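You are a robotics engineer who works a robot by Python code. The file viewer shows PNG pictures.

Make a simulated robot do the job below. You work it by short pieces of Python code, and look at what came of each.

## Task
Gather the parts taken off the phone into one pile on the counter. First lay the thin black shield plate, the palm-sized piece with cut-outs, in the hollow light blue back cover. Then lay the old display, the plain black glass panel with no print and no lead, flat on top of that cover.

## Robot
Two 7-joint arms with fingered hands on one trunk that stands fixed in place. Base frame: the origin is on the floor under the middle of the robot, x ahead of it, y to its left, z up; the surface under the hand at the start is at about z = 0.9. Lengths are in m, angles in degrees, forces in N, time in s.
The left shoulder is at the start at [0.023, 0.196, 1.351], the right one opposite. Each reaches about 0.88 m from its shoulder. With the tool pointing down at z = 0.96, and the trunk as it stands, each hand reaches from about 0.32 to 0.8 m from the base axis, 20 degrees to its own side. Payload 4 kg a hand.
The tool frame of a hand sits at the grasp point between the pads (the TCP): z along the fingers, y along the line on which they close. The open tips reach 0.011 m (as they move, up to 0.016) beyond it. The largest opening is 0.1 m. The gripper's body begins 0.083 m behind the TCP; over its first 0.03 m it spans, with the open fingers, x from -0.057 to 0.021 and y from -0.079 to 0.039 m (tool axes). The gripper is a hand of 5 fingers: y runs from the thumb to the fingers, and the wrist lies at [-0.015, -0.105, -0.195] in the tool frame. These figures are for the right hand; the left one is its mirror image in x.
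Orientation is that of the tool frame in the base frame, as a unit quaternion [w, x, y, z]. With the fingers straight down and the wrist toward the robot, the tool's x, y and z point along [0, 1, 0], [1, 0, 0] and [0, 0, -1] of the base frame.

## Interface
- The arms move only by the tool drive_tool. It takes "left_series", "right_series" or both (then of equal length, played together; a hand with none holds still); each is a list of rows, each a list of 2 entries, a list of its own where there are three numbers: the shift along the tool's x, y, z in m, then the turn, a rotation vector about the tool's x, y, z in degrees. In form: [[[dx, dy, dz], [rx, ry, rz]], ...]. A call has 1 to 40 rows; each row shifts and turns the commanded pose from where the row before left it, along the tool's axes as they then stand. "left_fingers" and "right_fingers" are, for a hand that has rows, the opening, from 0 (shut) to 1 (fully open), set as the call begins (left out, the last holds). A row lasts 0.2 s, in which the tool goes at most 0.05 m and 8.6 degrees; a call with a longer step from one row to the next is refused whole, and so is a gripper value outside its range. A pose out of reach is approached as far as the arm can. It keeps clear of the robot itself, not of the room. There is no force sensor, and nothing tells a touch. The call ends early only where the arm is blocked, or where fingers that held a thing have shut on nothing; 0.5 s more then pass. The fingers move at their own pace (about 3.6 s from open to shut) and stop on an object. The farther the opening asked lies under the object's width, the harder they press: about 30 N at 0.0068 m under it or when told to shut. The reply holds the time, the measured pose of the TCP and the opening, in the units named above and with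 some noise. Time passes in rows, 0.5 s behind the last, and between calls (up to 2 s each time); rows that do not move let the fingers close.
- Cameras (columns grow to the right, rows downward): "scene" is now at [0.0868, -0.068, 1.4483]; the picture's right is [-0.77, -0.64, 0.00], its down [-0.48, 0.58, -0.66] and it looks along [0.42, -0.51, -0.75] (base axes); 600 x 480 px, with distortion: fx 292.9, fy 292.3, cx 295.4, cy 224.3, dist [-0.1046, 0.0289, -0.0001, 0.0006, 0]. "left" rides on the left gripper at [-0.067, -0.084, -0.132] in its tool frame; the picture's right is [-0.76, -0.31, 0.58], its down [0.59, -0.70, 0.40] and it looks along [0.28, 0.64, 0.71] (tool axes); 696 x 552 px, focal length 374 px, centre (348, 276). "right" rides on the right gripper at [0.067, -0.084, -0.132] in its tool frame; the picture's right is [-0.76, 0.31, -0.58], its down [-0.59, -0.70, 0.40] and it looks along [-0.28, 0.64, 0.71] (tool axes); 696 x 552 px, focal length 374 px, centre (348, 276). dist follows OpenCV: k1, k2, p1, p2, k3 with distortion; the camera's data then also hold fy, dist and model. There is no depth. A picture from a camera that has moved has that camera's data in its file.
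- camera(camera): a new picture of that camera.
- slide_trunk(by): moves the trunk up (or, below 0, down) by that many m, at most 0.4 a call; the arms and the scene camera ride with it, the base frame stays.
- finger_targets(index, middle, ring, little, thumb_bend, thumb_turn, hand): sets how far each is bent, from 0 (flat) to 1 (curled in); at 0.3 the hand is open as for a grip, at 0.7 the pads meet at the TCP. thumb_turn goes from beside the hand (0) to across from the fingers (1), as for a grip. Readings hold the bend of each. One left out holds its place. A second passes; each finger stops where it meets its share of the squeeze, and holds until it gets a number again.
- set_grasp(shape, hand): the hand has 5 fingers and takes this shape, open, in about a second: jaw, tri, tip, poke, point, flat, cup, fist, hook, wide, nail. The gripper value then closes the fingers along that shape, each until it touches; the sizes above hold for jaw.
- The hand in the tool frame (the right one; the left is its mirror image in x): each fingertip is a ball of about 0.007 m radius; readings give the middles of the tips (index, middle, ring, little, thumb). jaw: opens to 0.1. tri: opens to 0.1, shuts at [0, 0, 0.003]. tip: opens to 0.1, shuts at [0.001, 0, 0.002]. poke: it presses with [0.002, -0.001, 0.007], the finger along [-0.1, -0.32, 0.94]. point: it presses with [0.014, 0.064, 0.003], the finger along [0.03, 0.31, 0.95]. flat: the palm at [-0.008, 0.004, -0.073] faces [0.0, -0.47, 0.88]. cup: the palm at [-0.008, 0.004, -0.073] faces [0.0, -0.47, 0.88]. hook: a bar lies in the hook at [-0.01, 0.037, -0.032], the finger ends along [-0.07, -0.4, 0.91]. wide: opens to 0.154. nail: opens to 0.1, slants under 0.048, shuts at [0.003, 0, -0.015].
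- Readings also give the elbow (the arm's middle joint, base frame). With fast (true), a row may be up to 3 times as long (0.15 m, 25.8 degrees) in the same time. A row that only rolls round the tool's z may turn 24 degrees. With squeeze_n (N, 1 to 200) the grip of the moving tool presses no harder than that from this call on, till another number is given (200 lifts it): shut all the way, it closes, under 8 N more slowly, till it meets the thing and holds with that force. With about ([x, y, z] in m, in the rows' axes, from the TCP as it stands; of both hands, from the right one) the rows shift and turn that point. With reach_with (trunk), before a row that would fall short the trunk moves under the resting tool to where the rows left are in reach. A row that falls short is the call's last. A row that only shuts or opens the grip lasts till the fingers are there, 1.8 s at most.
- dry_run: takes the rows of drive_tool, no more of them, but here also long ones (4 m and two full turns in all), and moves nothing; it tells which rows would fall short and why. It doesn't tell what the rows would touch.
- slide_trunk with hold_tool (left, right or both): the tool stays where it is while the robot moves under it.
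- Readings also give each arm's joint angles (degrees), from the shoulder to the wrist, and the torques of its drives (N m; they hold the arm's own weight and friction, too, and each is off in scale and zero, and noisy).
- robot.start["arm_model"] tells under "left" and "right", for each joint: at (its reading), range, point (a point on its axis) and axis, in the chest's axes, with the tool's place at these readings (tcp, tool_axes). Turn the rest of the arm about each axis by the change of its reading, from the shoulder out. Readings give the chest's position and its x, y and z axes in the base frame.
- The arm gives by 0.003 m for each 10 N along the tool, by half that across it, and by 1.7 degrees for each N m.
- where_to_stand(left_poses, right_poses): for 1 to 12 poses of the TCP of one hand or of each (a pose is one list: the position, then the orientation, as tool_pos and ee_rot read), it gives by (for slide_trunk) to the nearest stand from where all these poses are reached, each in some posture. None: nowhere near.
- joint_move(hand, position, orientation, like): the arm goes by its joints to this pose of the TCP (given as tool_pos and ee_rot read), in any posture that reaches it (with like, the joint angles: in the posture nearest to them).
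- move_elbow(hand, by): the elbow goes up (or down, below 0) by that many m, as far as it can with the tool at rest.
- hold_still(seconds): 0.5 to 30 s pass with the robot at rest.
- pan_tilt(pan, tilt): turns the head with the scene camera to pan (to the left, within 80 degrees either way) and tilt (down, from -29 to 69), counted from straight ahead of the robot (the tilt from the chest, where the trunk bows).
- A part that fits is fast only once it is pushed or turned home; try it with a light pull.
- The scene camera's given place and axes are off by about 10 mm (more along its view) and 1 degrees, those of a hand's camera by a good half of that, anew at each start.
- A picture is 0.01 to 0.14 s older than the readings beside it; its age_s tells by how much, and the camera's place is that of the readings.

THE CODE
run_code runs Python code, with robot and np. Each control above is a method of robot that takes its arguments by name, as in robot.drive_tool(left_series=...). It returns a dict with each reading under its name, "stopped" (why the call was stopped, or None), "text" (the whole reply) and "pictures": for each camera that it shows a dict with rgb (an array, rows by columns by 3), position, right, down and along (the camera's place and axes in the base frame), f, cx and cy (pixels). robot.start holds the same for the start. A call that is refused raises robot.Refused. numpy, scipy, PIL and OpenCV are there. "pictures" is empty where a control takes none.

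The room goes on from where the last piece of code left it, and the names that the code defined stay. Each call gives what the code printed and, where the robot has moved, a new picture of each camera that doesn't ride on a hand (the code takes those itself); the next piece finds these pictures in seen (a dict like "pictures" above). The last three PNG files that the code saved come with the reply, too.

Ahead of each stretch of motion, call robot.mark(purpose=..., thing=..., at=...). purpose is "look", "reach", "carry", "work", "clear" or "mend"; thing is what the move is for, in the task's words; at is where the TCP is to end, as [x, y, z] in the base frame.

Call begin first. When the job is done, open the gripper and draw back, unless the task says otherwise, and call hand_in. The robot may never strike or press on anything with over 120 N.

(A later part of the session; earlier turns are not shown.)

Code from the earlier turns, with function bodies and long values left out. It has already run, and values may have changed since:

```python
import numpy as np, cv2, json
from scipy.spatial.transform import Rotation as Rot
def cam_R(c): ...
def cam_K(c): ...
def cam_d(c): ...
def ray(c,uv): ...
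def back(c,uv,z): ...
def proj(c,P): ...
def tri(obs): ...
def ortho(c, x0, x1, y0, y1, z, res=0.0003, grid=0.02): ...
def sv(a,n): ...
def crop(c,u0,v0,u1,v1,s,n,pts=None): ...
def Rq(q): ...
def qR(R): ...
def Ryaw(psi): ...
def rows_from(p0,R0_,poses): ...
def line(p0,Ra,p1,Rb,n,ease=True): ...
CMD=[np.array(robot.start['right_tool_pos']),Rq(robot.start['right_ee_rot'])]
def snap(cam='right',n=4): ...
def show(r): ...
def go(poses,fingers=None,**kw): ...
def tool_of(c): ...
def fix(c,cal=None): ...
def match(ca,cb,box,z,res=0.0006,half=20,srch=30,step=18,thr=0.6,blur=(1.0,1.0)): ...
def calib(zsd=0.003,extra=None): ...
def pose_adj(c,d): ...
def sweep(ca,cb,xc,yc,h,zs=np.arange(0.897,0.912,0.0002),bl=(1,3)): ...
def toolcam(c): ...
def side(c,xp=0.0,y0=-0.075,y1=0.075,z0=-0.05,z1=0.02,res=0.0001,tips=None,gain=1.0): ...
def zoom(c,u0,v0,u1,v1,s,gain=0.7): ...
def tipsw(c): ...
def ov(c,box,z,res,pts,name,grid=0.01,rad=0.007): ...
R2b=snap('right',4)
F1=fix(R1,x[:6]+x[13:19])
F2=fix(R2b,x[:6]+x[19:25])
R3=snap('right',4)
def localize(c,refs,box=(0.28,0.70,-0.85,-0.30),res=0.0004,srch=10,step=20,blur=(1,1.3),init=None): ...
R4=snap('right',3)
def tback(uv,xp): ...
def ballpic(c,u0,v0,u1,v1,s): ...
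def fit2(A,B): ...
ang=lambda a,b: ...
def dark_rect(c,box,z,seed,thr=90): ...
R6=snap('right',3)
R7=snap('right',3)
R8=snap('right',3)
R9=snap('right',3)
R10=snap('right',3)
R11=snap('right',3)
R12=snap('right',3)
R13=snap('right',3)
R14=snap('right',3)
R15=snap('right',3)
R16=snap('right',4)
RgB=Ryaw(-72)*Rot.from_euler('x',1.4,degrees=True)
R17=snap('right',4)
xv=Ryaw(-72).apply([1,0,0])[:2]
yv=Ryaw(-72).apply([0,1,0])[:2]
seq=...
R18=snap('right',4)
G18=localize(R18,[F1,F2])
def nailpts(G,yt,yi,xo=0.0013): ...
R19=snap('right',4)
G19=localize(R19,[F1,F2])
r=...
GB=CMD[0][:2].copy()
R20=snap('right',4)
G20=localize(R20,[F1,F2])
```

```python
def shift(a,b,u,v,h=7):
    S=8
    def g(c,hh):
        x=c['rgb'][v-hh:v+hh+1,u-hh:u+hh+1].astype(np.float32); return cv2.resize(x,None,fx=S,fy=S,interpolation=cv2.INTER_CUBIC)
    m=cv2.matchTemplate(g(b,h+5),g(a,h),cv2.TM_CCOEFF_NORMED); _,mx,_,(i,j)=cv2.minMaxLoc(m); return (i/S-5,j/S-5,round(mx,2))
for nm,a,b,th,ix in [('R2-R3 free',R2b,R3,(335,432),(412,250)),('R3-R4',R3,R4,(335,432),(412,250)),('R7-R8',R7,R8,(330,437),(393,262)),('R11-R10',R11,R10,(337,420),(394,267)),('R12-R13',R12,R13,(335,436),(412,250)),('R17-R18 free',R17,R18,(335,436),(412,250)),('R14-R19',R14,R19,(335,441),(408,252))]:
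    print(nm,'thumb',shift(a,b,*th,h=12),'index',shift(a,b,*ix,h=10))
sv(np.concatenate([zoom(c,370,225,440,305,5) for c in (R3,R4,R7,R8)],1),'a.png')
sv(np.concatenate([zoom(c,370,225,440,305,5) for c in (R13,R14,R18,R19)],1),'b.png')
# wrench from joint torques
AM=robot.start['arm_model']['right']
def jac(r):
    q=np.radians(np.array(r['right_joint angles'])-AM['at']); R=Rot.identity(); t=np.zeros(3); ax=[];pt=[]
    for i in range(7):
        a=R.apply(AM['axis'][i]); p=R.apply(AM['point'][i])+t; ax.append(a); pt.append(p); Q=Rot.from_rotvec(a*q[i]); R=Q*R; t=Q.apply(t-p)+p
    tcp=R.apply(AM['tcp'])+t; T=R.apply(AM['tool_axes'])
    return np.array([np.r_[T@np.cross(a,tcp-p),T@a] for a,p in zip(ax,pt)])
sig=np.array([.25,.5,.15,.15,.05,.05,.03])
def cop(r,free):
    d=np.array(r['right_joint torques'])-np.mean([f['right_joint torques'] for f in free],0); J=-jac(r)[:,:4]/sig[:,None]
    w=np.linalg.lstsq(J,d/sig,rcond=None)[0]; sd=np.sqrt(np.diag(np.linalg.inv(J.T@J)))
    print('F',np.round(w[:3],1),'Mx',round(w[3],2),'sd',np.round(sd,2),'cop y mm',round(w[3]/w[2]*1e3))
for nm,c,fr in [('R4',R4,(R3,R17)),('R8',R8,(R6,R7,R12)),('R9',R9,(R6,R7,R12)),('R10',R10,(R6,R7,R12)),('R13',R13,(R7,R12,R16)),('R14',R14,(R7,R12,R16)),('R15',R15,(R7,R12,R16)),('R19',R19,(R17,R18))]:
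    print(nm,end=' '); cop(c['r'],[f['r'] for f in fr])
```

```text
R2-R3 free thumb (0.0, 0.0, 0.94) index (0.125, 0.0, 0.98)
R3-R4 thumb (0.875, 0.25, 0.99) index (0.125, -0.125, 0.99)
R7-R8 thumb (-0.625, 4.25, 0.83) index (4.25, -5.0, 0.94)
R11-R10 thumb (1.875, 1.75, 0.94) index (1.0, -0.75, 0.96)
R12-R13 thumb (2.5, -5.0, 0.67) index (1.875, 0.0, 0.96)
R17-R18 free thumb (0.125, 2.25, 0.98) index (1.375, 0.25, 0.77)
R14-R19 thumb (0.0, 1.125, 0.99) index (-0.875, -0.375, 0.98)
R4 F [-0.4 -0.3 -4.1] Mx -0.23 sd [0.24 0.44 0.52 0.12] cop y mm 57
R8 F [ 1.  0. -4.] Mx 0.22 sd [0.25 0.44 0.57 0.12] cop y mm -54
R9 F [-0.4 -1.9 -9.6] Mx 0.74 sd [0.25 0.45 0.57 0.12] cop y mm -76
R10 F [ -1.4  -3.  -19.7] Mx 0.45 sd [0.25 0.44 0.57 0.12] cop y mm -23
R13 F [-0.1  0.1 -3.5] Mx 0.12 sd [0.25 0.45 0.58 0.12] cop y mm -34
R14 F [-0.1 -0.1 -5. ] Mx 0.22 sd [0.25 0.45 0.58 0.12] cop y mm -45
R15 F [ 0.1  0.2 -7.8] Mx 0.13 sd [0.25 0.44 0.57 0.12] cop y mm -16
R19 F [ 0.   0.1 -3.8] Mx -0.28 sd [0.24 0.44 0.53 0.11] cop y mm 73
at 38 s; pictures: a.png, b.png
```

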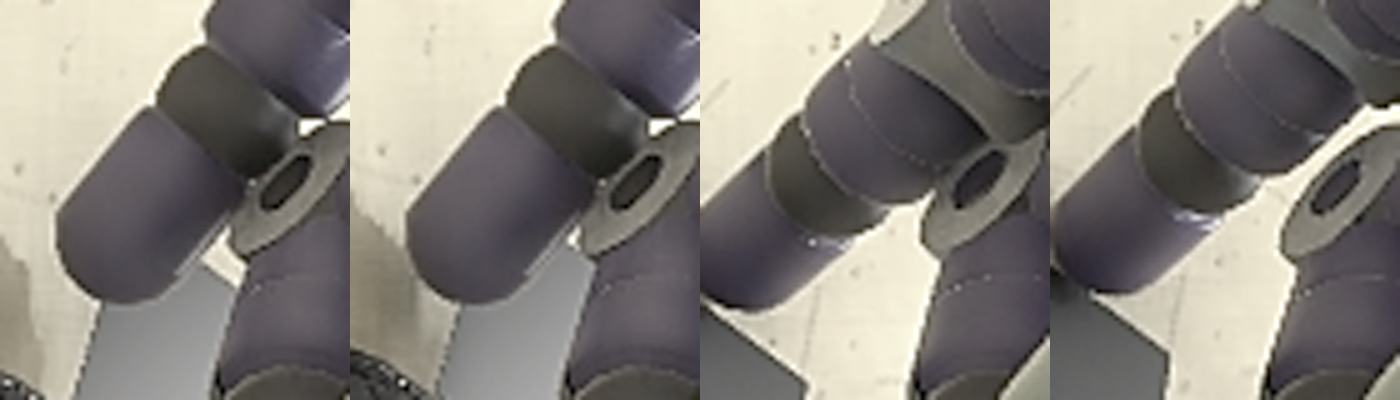

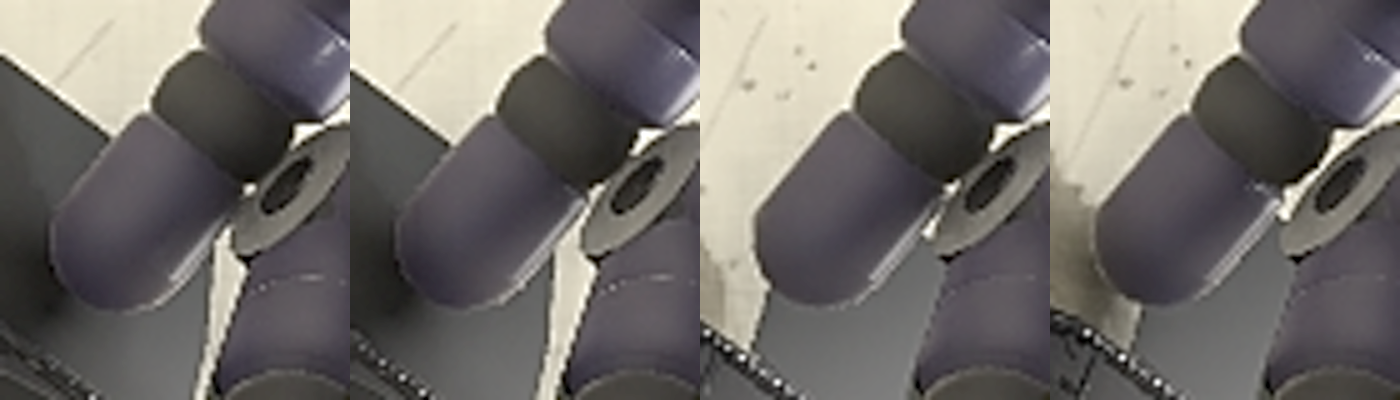

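```python
W=lambda q:np.c_[0.41-np.array(q,float).reshape(-1,2)[:,1]*1e-4,-0.44-np.array(q,float).reshape(-1,2)[:,0]*1e-4]
T=fit2(W([(523,238),(797,123),(935,138),(1300,183)]),W([(393,350),(640,190),(783,185),(1150,169)]))
ci,ct=T(W([(990,235),(557,371)])); yv=(ci-ct)/np.linalg.norm(ci-ct); xv=np.array([-yv[1],yv[0]]); psi=np.degrees(np.arctan2(yv[1],yv[0])); print(ci,ct,psi,np.linalg.norm(ci-ct))
GB=(ci+ct)/2-xv*0.0013-np.array([0.0002,0.0005]); RgB=Ryaw(psi)*Rot.from_euler('xy',[0.35,0.4],degrees=True)
p0=CMD[0].copy(); Ra=CMD[1]
poses=[(p0+[0,0,0.006],Ra)]+line(p0+[0,0,0.008],Ra,np.r_[GB,0.9025],RgB,10)
r=go(poses,fingers=0.51,squeeze_n=8)
R21=snap('right',1); R21=snap('right',4); R21['r']=r; G21=localize(R21,[F1,F2])
ov(G21,(0.30,0.41,-0.59,-0.44),0.9005,0.0001,G21['tips'],'a.png'); sv(ballpic(R21,255,235,445,490,4),'c.png')
```

```text
rot 9.382196247530334 res mm [[0.03, 0.14], [-0.16, -0.32], [0.11, 0.12], [0.02, 0.07]]
[ 0.38293685 -0.52519103] [ 0.36246004 -0.48468733] -63.18093827295539 0.04538557039412413
t 40.3 stopped None
 pos [0.3717, -0.5055, 0.9023] cmd [ 0.3713 -0.506   0.9025] rot err [ 0.29 -0.13  0.11]
  right_finger_gap 0.0506
  right_bend [0.57, 0.91, 0.93, 0.96, 0.39, 1.0]
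  right_fingertips [[0.0006, 0.0321, -0.0118], [-0.0083, -0.012, -0.033], [-0.0237, -0.016, -0.039], [-0.0322, -0.0161, -0.0495], [0.0011, -0.0329, -0.0119]]
  right_joint angles [23.5, 79.9, -61.0, 106.6, 26.9, -66.5, 113.5]
  right_joint torques [6.0, 19.42, 6.1, 0.96, -0.64, -0.24, -0.03]
  right_elbow [0.0715, -0.5302, 1.2749]
  chest position [0.004, -0.0003, 1.3511]
n 864 res 0.03 true tcp [ 0.3714 -0.5049  0.9014] vs cmd mm [ 0.   1.1 -1.1] rot [ 0.05 -0.12  0.36] read [ 0.3718 -0.5048  0.9014]
[[ 0.3862 -0.5335  0.913 ]
 [ 0.3577 -0.4751  0.9136]]
at 40 s; pictures: scene, a.png, c.png
```

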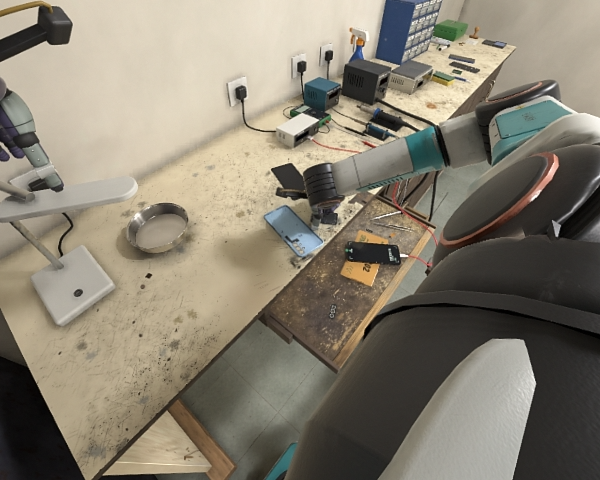

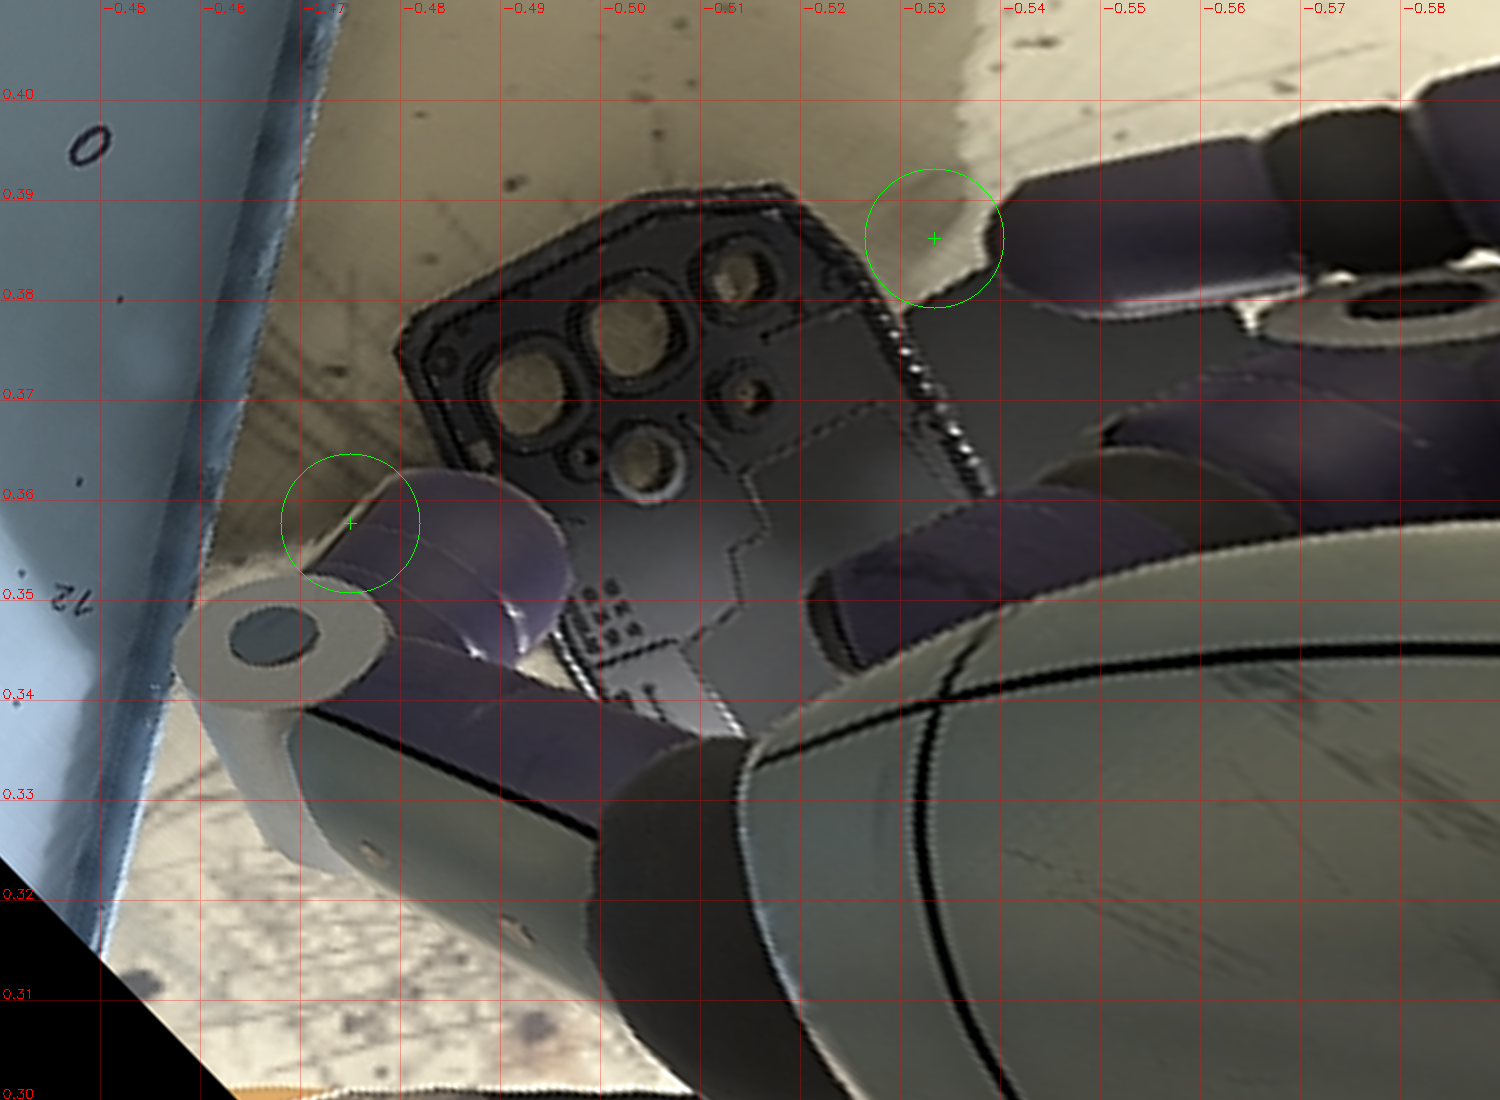

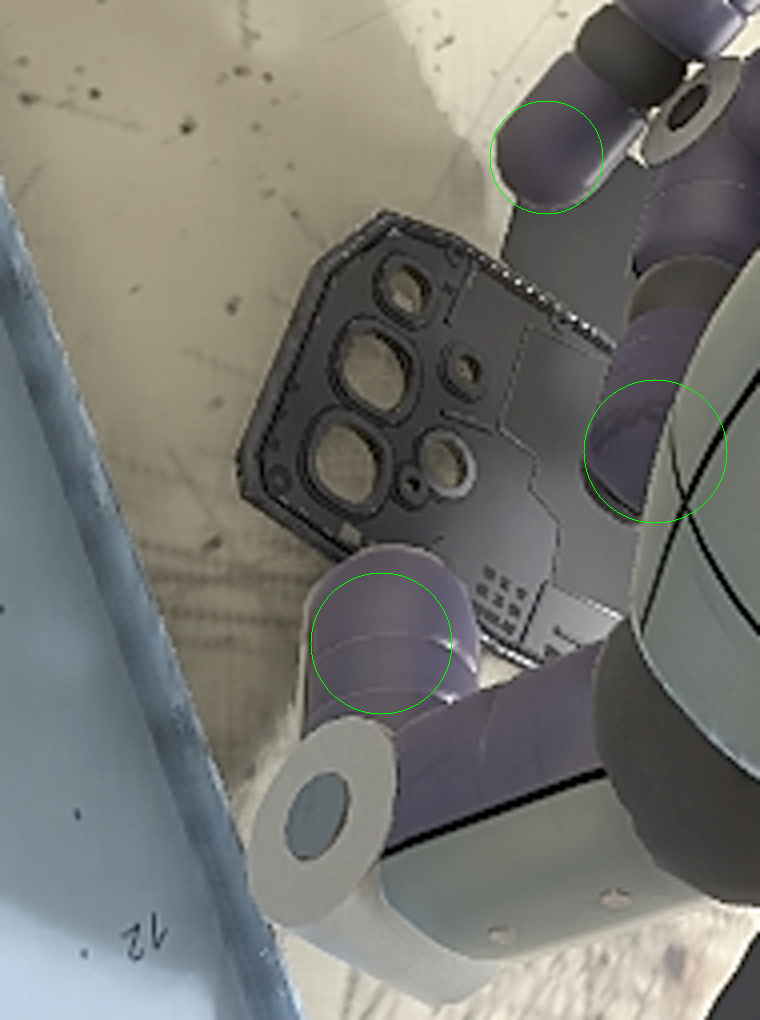

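```python
GB=GB+xv*0.0005
r=go([(np.r_[GB,0.8985],RgB),(np.r_[GB,0.895],RgB)])
R22=snap('right',1); R22=snap('right',4); R22['r']=r; G22=localize(R22,[F1,F2])
def defl(a,b): print('thumb disc',shift(a,b,335,438,12),'thumb pad',shift(a,b,351,392,12),'index ring',shift(a,b,410,251,10),'index tip',shift(a,b,392,275,14))
defl(R21,R22); cop(r,[R21['r']])
ov(G22,(0.30,0.41,-0.59,-0.44),0.9005,0.0001,G22['tips'],'a.png'); sv(np.concatenate([zoom(c,365,225,445,315,8,0.6) for c in (R21,R22)],1),'c.png')
```

```text
t 40.9 stopped None
 pos [0.3709, -0.5061, 0.8968] cmd [ 0.3718 -0.5058  0.895 ] rot err [ 0.04 -0.07  0.33]
  right_finger_gap 0.0505
  right_bend [0.57, 0.91, 0.93, 0.96, 0.39, 1.0]
  right_fingertips [[0.0006, 0.0321, -0.0118], [-0.0083, -0.012, -0.033], [-0.0237, -0.016, -0.039], [-0.0322, -0.0161, -0.0495], [0.0011, -0.0329, -0.0119]]
  right_joint angles [23.3, 79.2, -61.2, 105.9, 26.3, -66.3, 113.8]
  right_joint torques [4.61, 18.01, 4.93, 0.99, -0.37, -0.1, 0.0]
  right_elbow [0.0725, -0.5303, 1.2751]
  chest position [0.0036, -0.0001, 1.3512]
n 850 res 0.03 true tcp [ 0.3719 -0.5048  0.8969] vs cmd mm [0.1 1.  1.9] rot [-0.02 -0.06  0.39] read [ 0.3728 -0.5044  0.897 ]
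[[ 0.3867 -0.5334  0.9085]
 [ 0.3582 -0.4749  0.9089]]
thumb disc (0.125, 0.125, 0.91) thumb pad (0.0, 0.0, 0.99) index ring (0.5, -0.125, 0.96) index tip (0.625, -0.5, 0.73)
F [-0.3  0.3 -4. ] Mx 0.14 sd [0.25 0.45 0.58 0.11] cop y mm -36
at 41 s; pictures: scene, a.png, c.png
```

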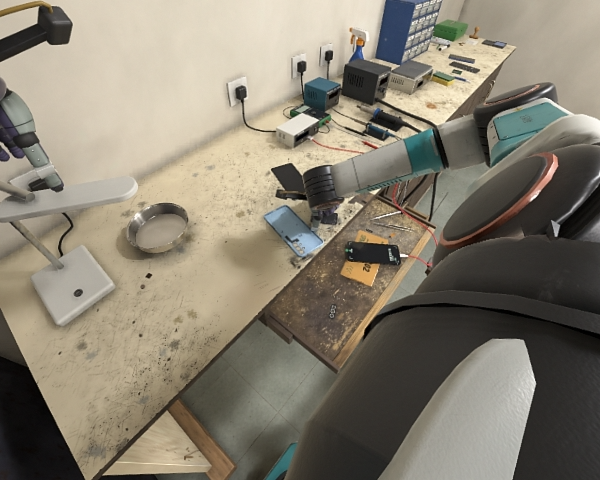

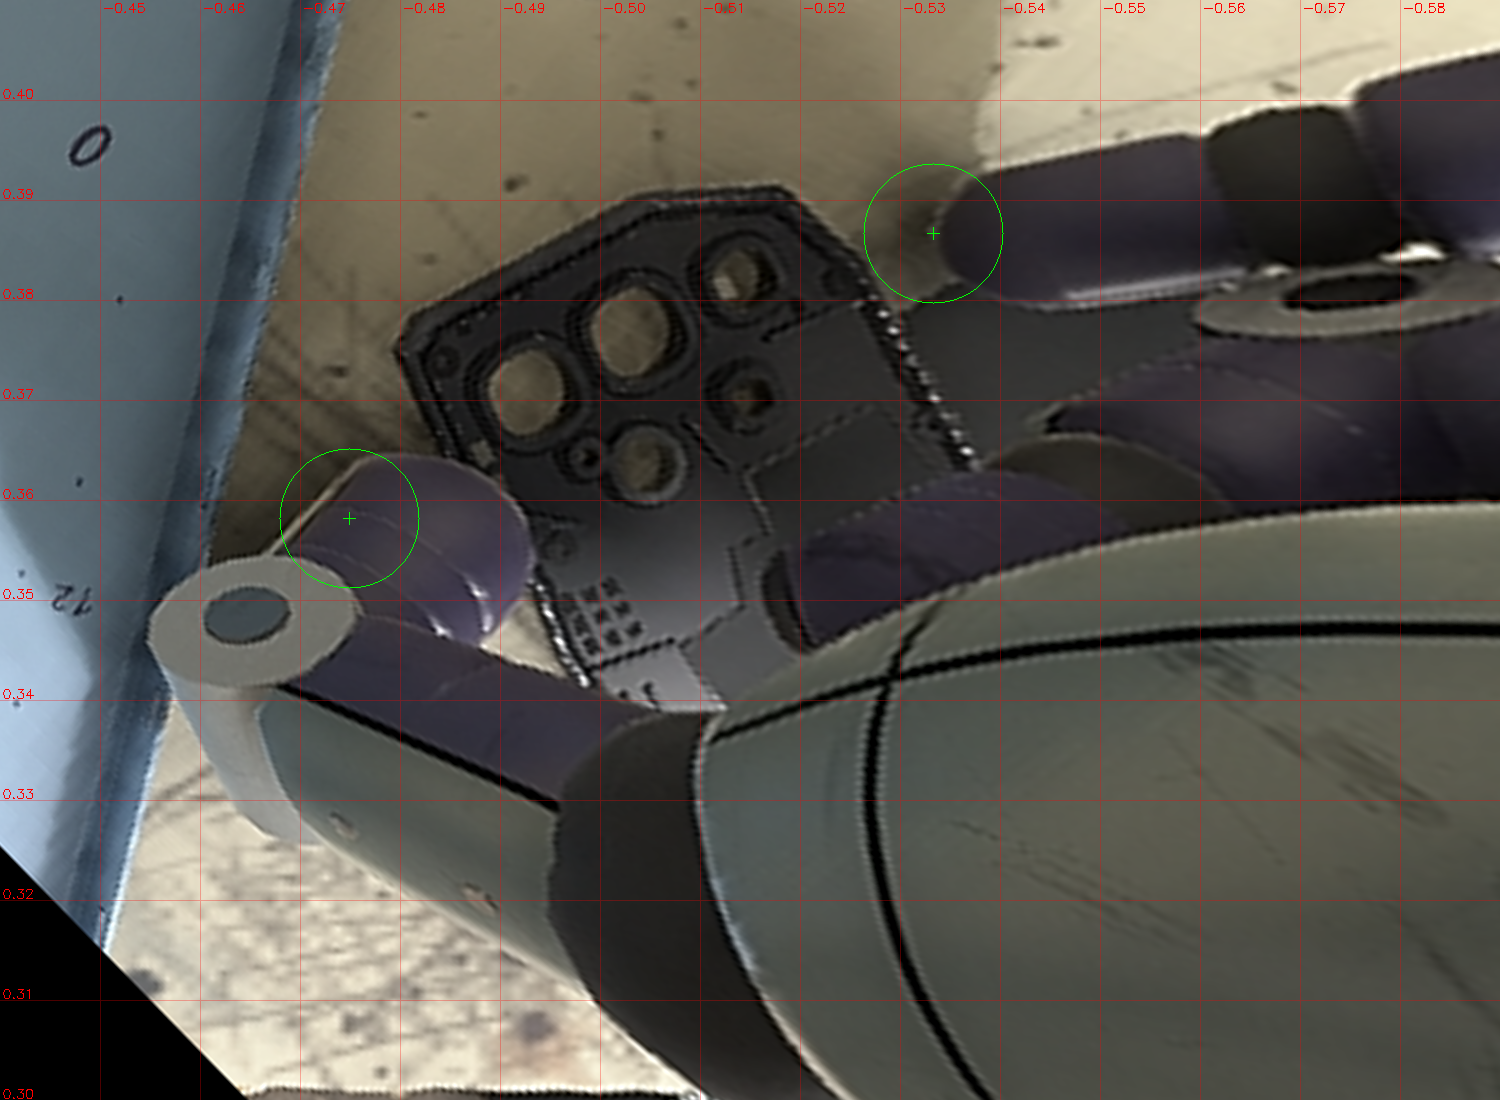

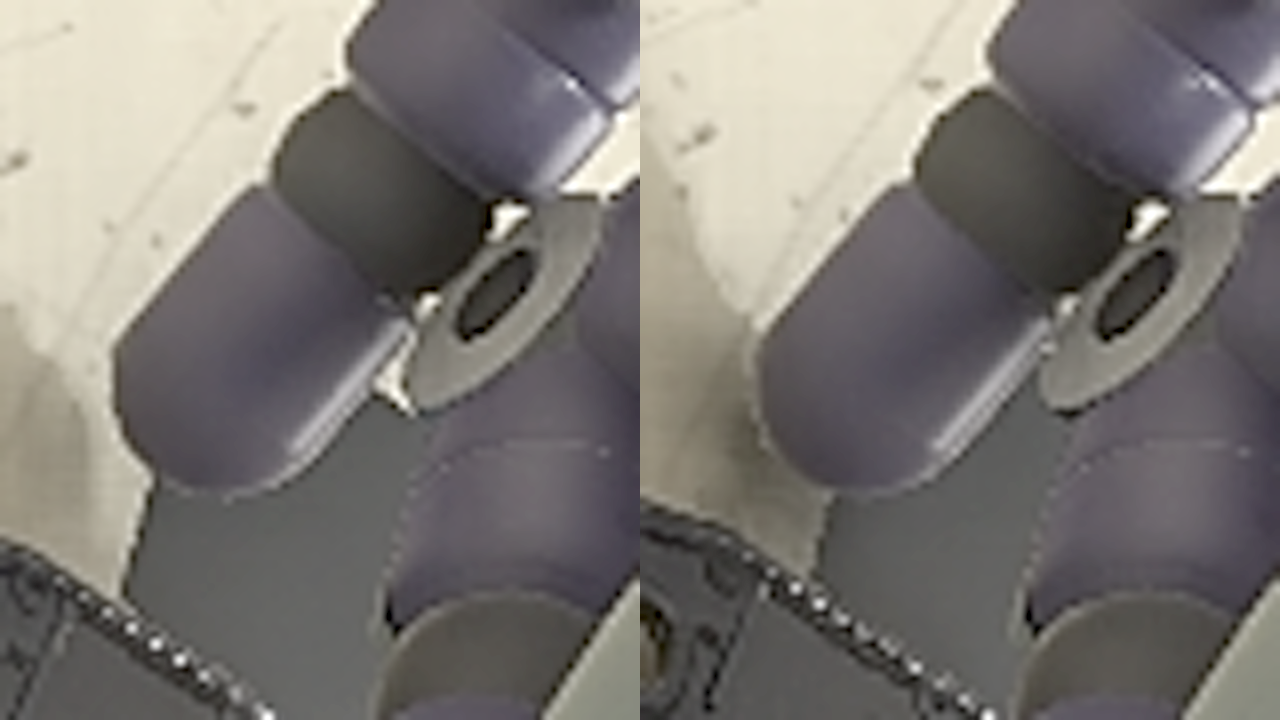

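```python
RgB=Ryaw(psi)*Rot.from_euler('xy',[-0.7,0.4],degrees=True)
r=go([(np.r_[GB,0.8932],RgB)])
R23=snap('right',1); R23=snap('right',4); R23['r']=r; G23=localize(R23,[F1,F2])
defl(R21,R23); cop(r,[R21['r']])
ov(G23,(0.30,0.41,-0.59,-0.44),0.9005,0.0001,G23['tips'],'a.png')
```

```text
t 41.5 stopped None
 pos [0.3726, -0.506, 0.8966] cmd [ 0.3718 -0.5058  0.8932] rot err [ 0.12 -0.42  0.22]
  right_finger_gap 0.0503
  right_bend [0.56, 0.91, 0.93, 0.96, 0.4, 1.0]
  right_fingertips [[0.0002, 0.0328, -0.0121], [-0.0083, -0.012, -0.033], [-0.0237, -0.016, -0.039], [-0.0322, -0.0161, -0.0495], [0.0007, -0.0318, -0.011]]
  right_joint angles [23.2, 78.8, -61.2, 106.1, 24.9, -67.3, 114.4]
  right_joint torques [4.2, 17.95, 3.82, 0.68, -0.11, -0.05, -0.08]
  right_elbow [0.0734, -0.5273, 1.2721]
  chest position [0.0034, 0.0004, 1.3512]
n 835 res 0.03 true tcp [ 0.3721 -0.5042  0.8964] vs cmd mm [0.4 1.6 3.2] rot [-0.09 -0.27  0.36] read [ 0.3719 -0.5045  0.8961]
[[ 0.3868 -0.5333  0.9089]
 [ 0.3585 -0.4752  0.9069]]
thumb disc (1.5, -0.5, 0.88) thumb pad (2.125, -0.625, 0.93) index ring (1.375, -0.625, 0.95) index tip (1.75, -1.25, 0.73)
F [-0.   0.1 -6.6] Mx 0.09 sd [0.25 0.45 0.58 0.11] cop y mm -14
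at 42 s; pictures: scene, a.png
```

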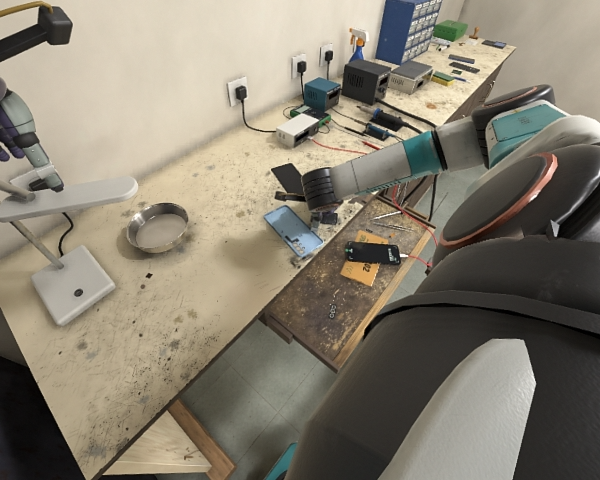

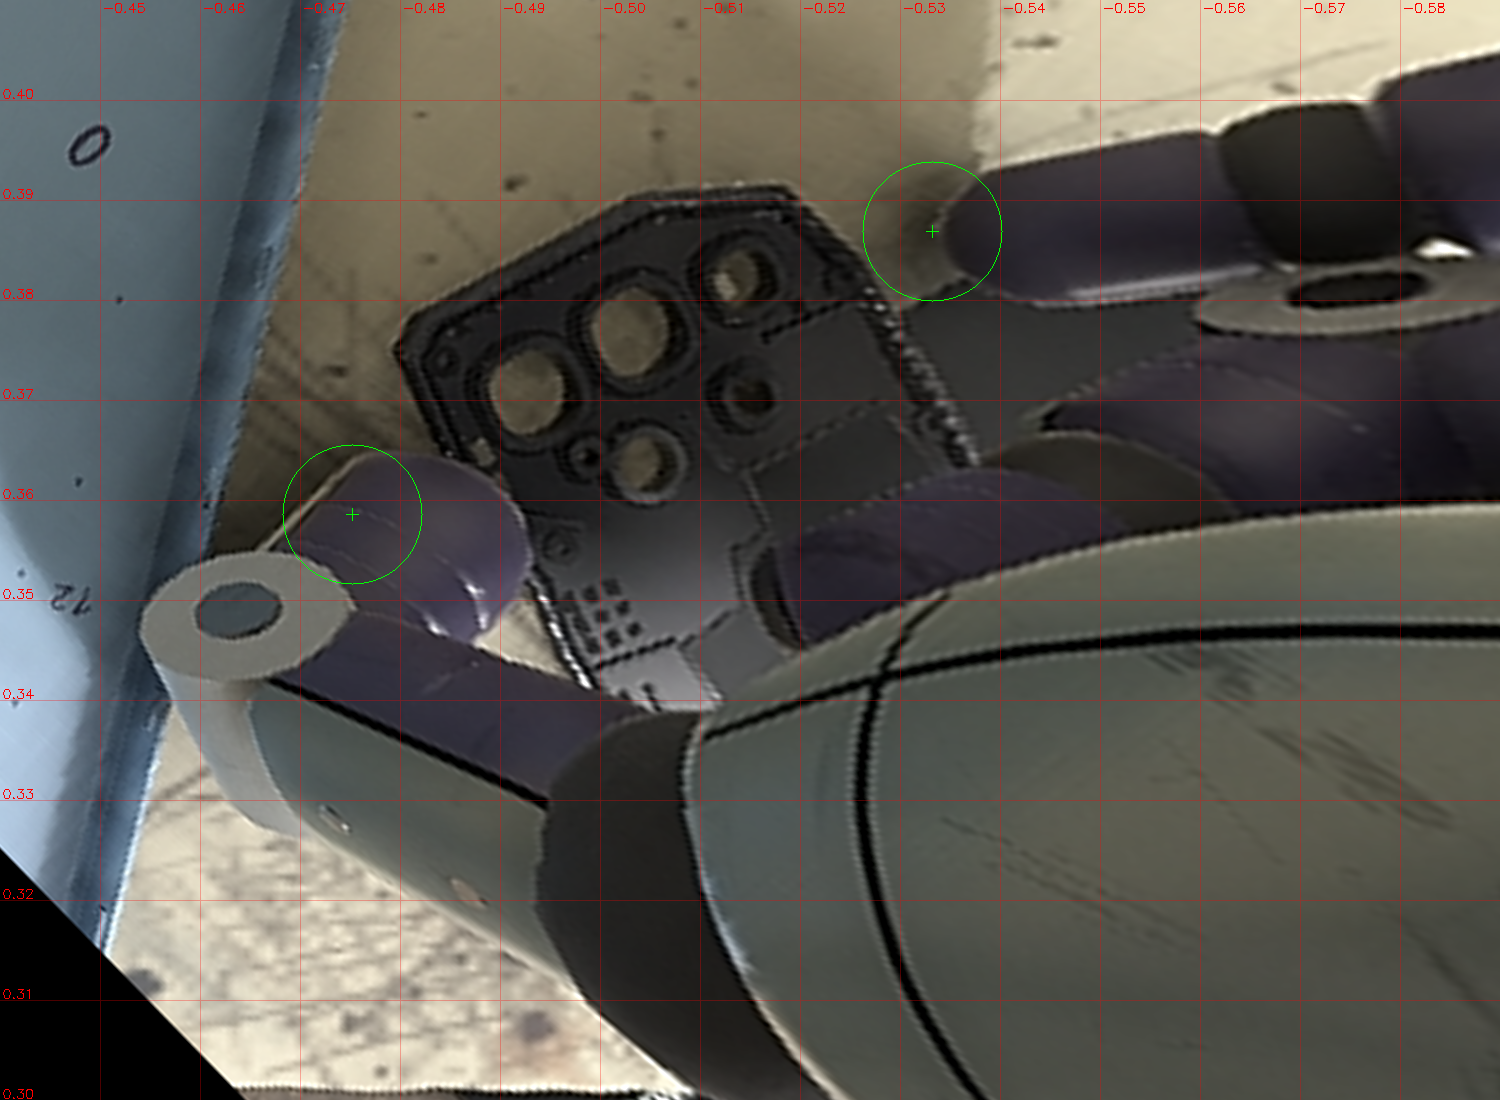

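```python
r=go([(np.r_[GB,z],RgB) for z in (0.8921,0.8912,0.8909,0.8909)],fingers=0.36,squeeze_n=5)
R24=snap('right',1); R24=snap('right',4); R24['r']=r; G24=localize(R24,[F1,F2]); cop(r,[R21['r']])
ov(G24,(0.30,0.41,-0.59,-0.44),0.9005,0.0001,G24['tips'],'a.png'); sv(np.concatenate([ballpic(c,275,235,445,490,4) for c in (R23,R24)],1),'c.png')
```

```text
t 42.8 stopped None
 pos [0.3717, -0.5051, 0.8931] cmd [ 0.3718 -0.5058  0.8909] rot err [ 0.   -0.45  0.21]
  right_finger_gap 0.0383
  right_bend [0.66, 0.96, 0.97, 1.0, 0.45, 1.0]
  right_fingertips [[0.002, 0.0267, -0.0141], [-0.0088, -0.015, -0.0387], [-0.0238, -0.0181, -0.0461], [-0.0321, -0.0184, -0.056], [0.0007, -0.0258, -0.0156]]
  right_joint angles [23.0, 78.5, -61.3, 105.8, 24.5, -67.1, 114.6]
  right_joint torques [4.02, 17.1, 4.1, 0.85, -0.36, -0.17, 0.05]
  right_elbow [0.0742, -0.5272, 1.2684]
  chest position [0.0033, 0.0005, 1.3511]
n 843 res 0.03 true tcp [ 0.3717 -0.5044  0.8937] vs cmd mm [-0.1  1.4  2.8] rot [-0.13 -0.28  0.33] read [ 0.3713 -0.5039  0.8941]
[[ 0.3853 -0.5272  0.9082]
 [ 0.3607 -0.4808  0.9089]]
F [-0.3  0.7 -6.4] Mx 0.48 sd [0.25 0.45 0.58 0.11] cop y mm -75
at 43 s; pictures: scene, a.png, c.png
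```

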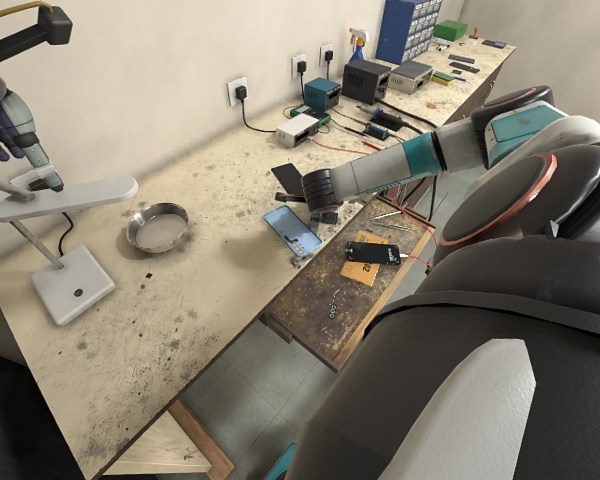

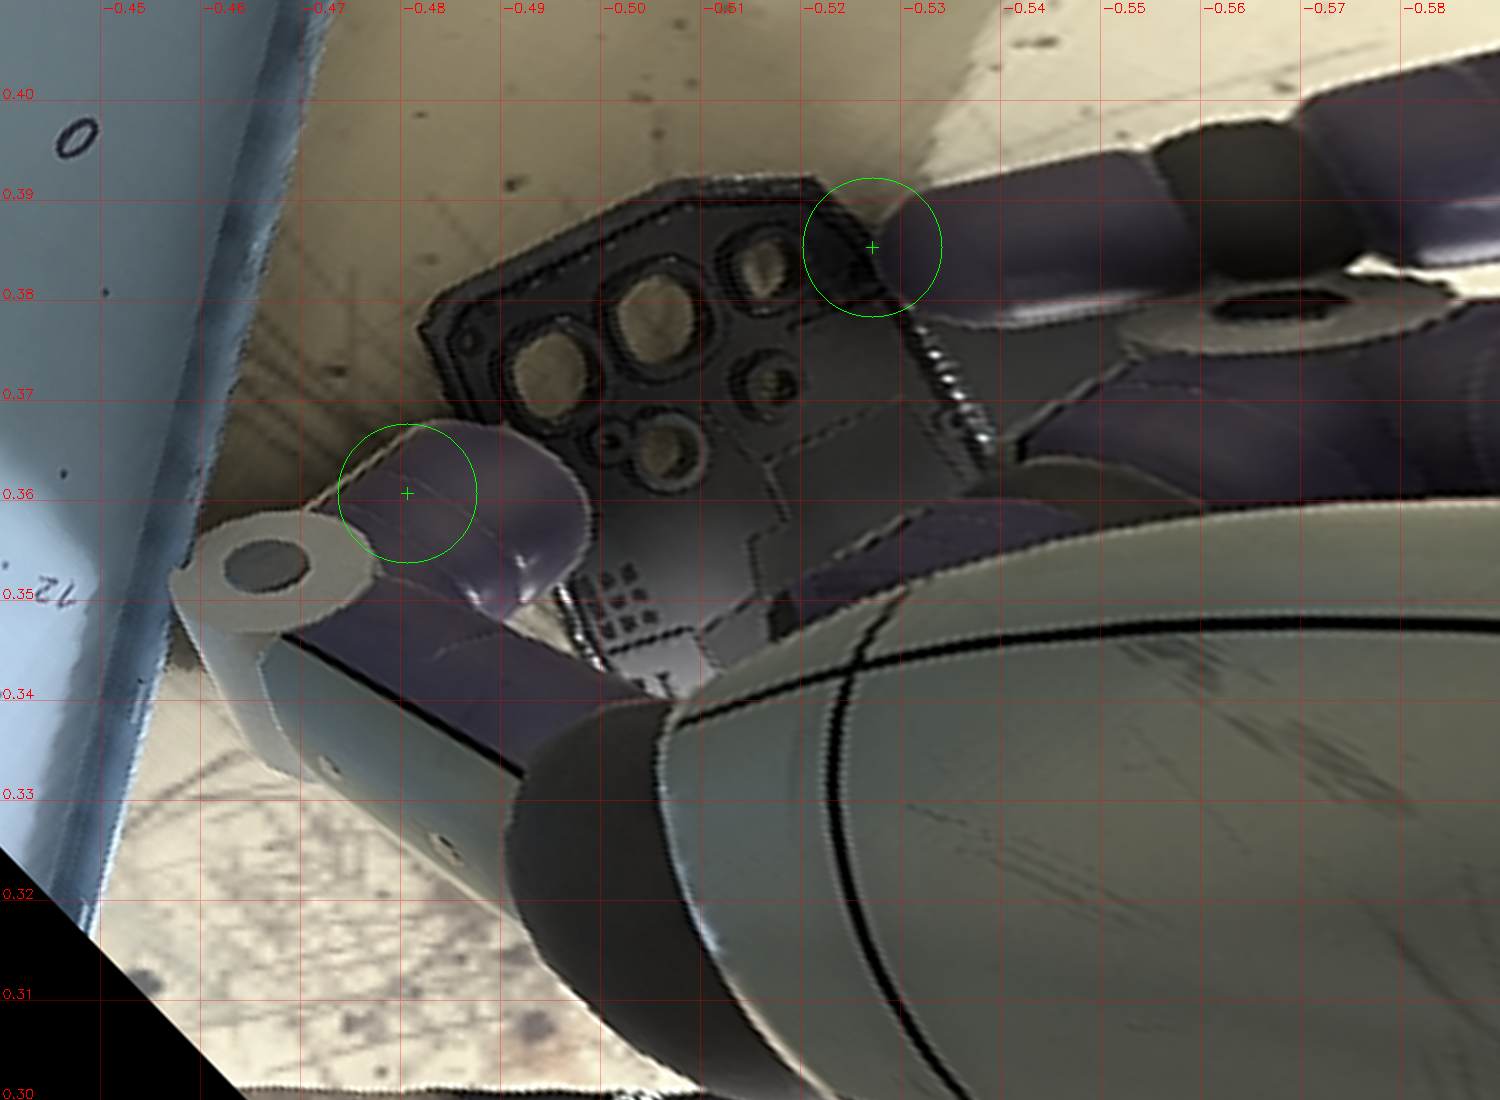

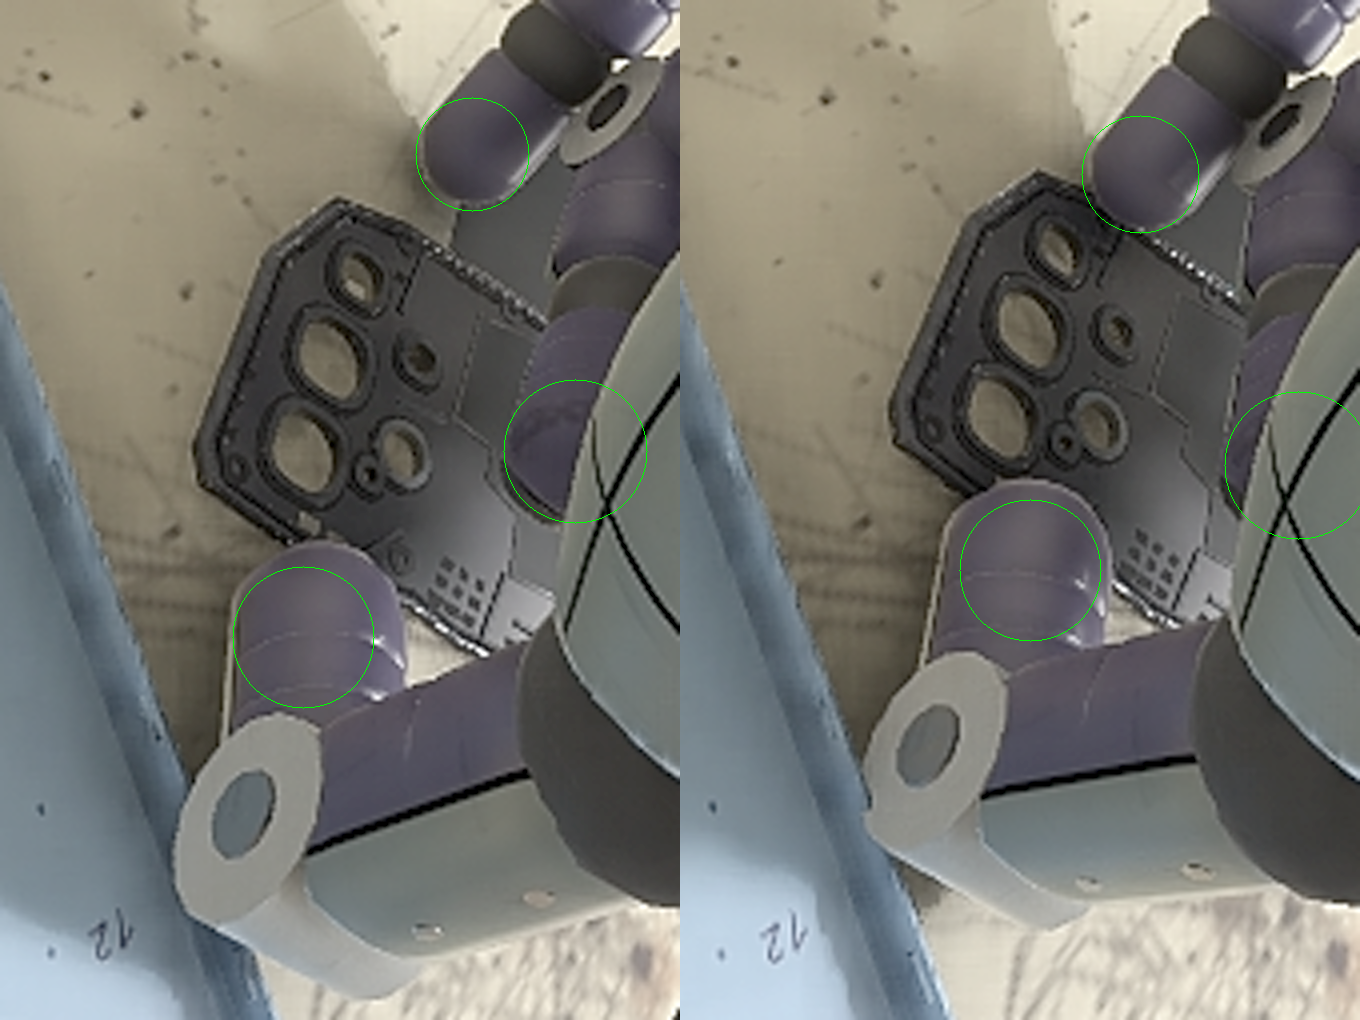

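```python
r=go([(np.r_[GB,0.8909],RgB)],fingers=0.31,squeeze_n=5)
R25=snap('right',1); R25=snap('right',4); R25['r']=r; G25=localize(R25,[F1,F2]); cop(r,[R21['r']])
ov(G25,(0.30,0.41,-0.59,-0.44),0.9005,0.0001,G25['tips'],'a.png'); sv(np.concatenate([ballpic(c,275,235,445,490,4) for c in (R24,R25)],1),'c.png')
```

```text
t 43.2 stopped None
 pos [0.3717, -0.505, 0.8931] cmd [ 0.3718 -0.5058  0.8909] rot err [ 0.   -0.45  0.21]
  right_finger_gap 0.0383
  right_bend [0.66, 0.99, 0.99, 1.0, 0.45, 1.0]
  right_fingertips [[0.002, 0.0267, -0.0141], [-0.008, -0.0158, -0.0443], [-0.0231, -0.0195, -0.0496], [-0.0304, -0.0186, -0.0592], [0.0007, -0.0258, -0.0156]]
  right_joint angles [23.0, 78.5, -61.3, 105.8, 24.4, -67.1, 114.6]
  right_joint torques [4.11, 17.61, 4.1, 0.76, -0.26, -0.1, 0.0]
  right_elbow [0.0742, -0.5272, 1.2684]
  chest position [0.0033, 0.0004, 1.3511]
n 846 res 0.03 true tcp [ 0.3717 -0.5043  0.8937] vs cmd mm [-0.1  1.5  2.8] rot [-0.17 -0.28  0.31] read [ 0.3714 -0.5039  0.8941]
[[ 0.3853 -0.5271  0.9082]
 [ 0.3607 -0.4807  0.9089]]
F [-0.2  0.3 -6.3] Mx 0.27 sd [0.25 0.45 0.58 0.11] cop y mm -42
at 43 s; pictures: scene, a.png, c.png
```

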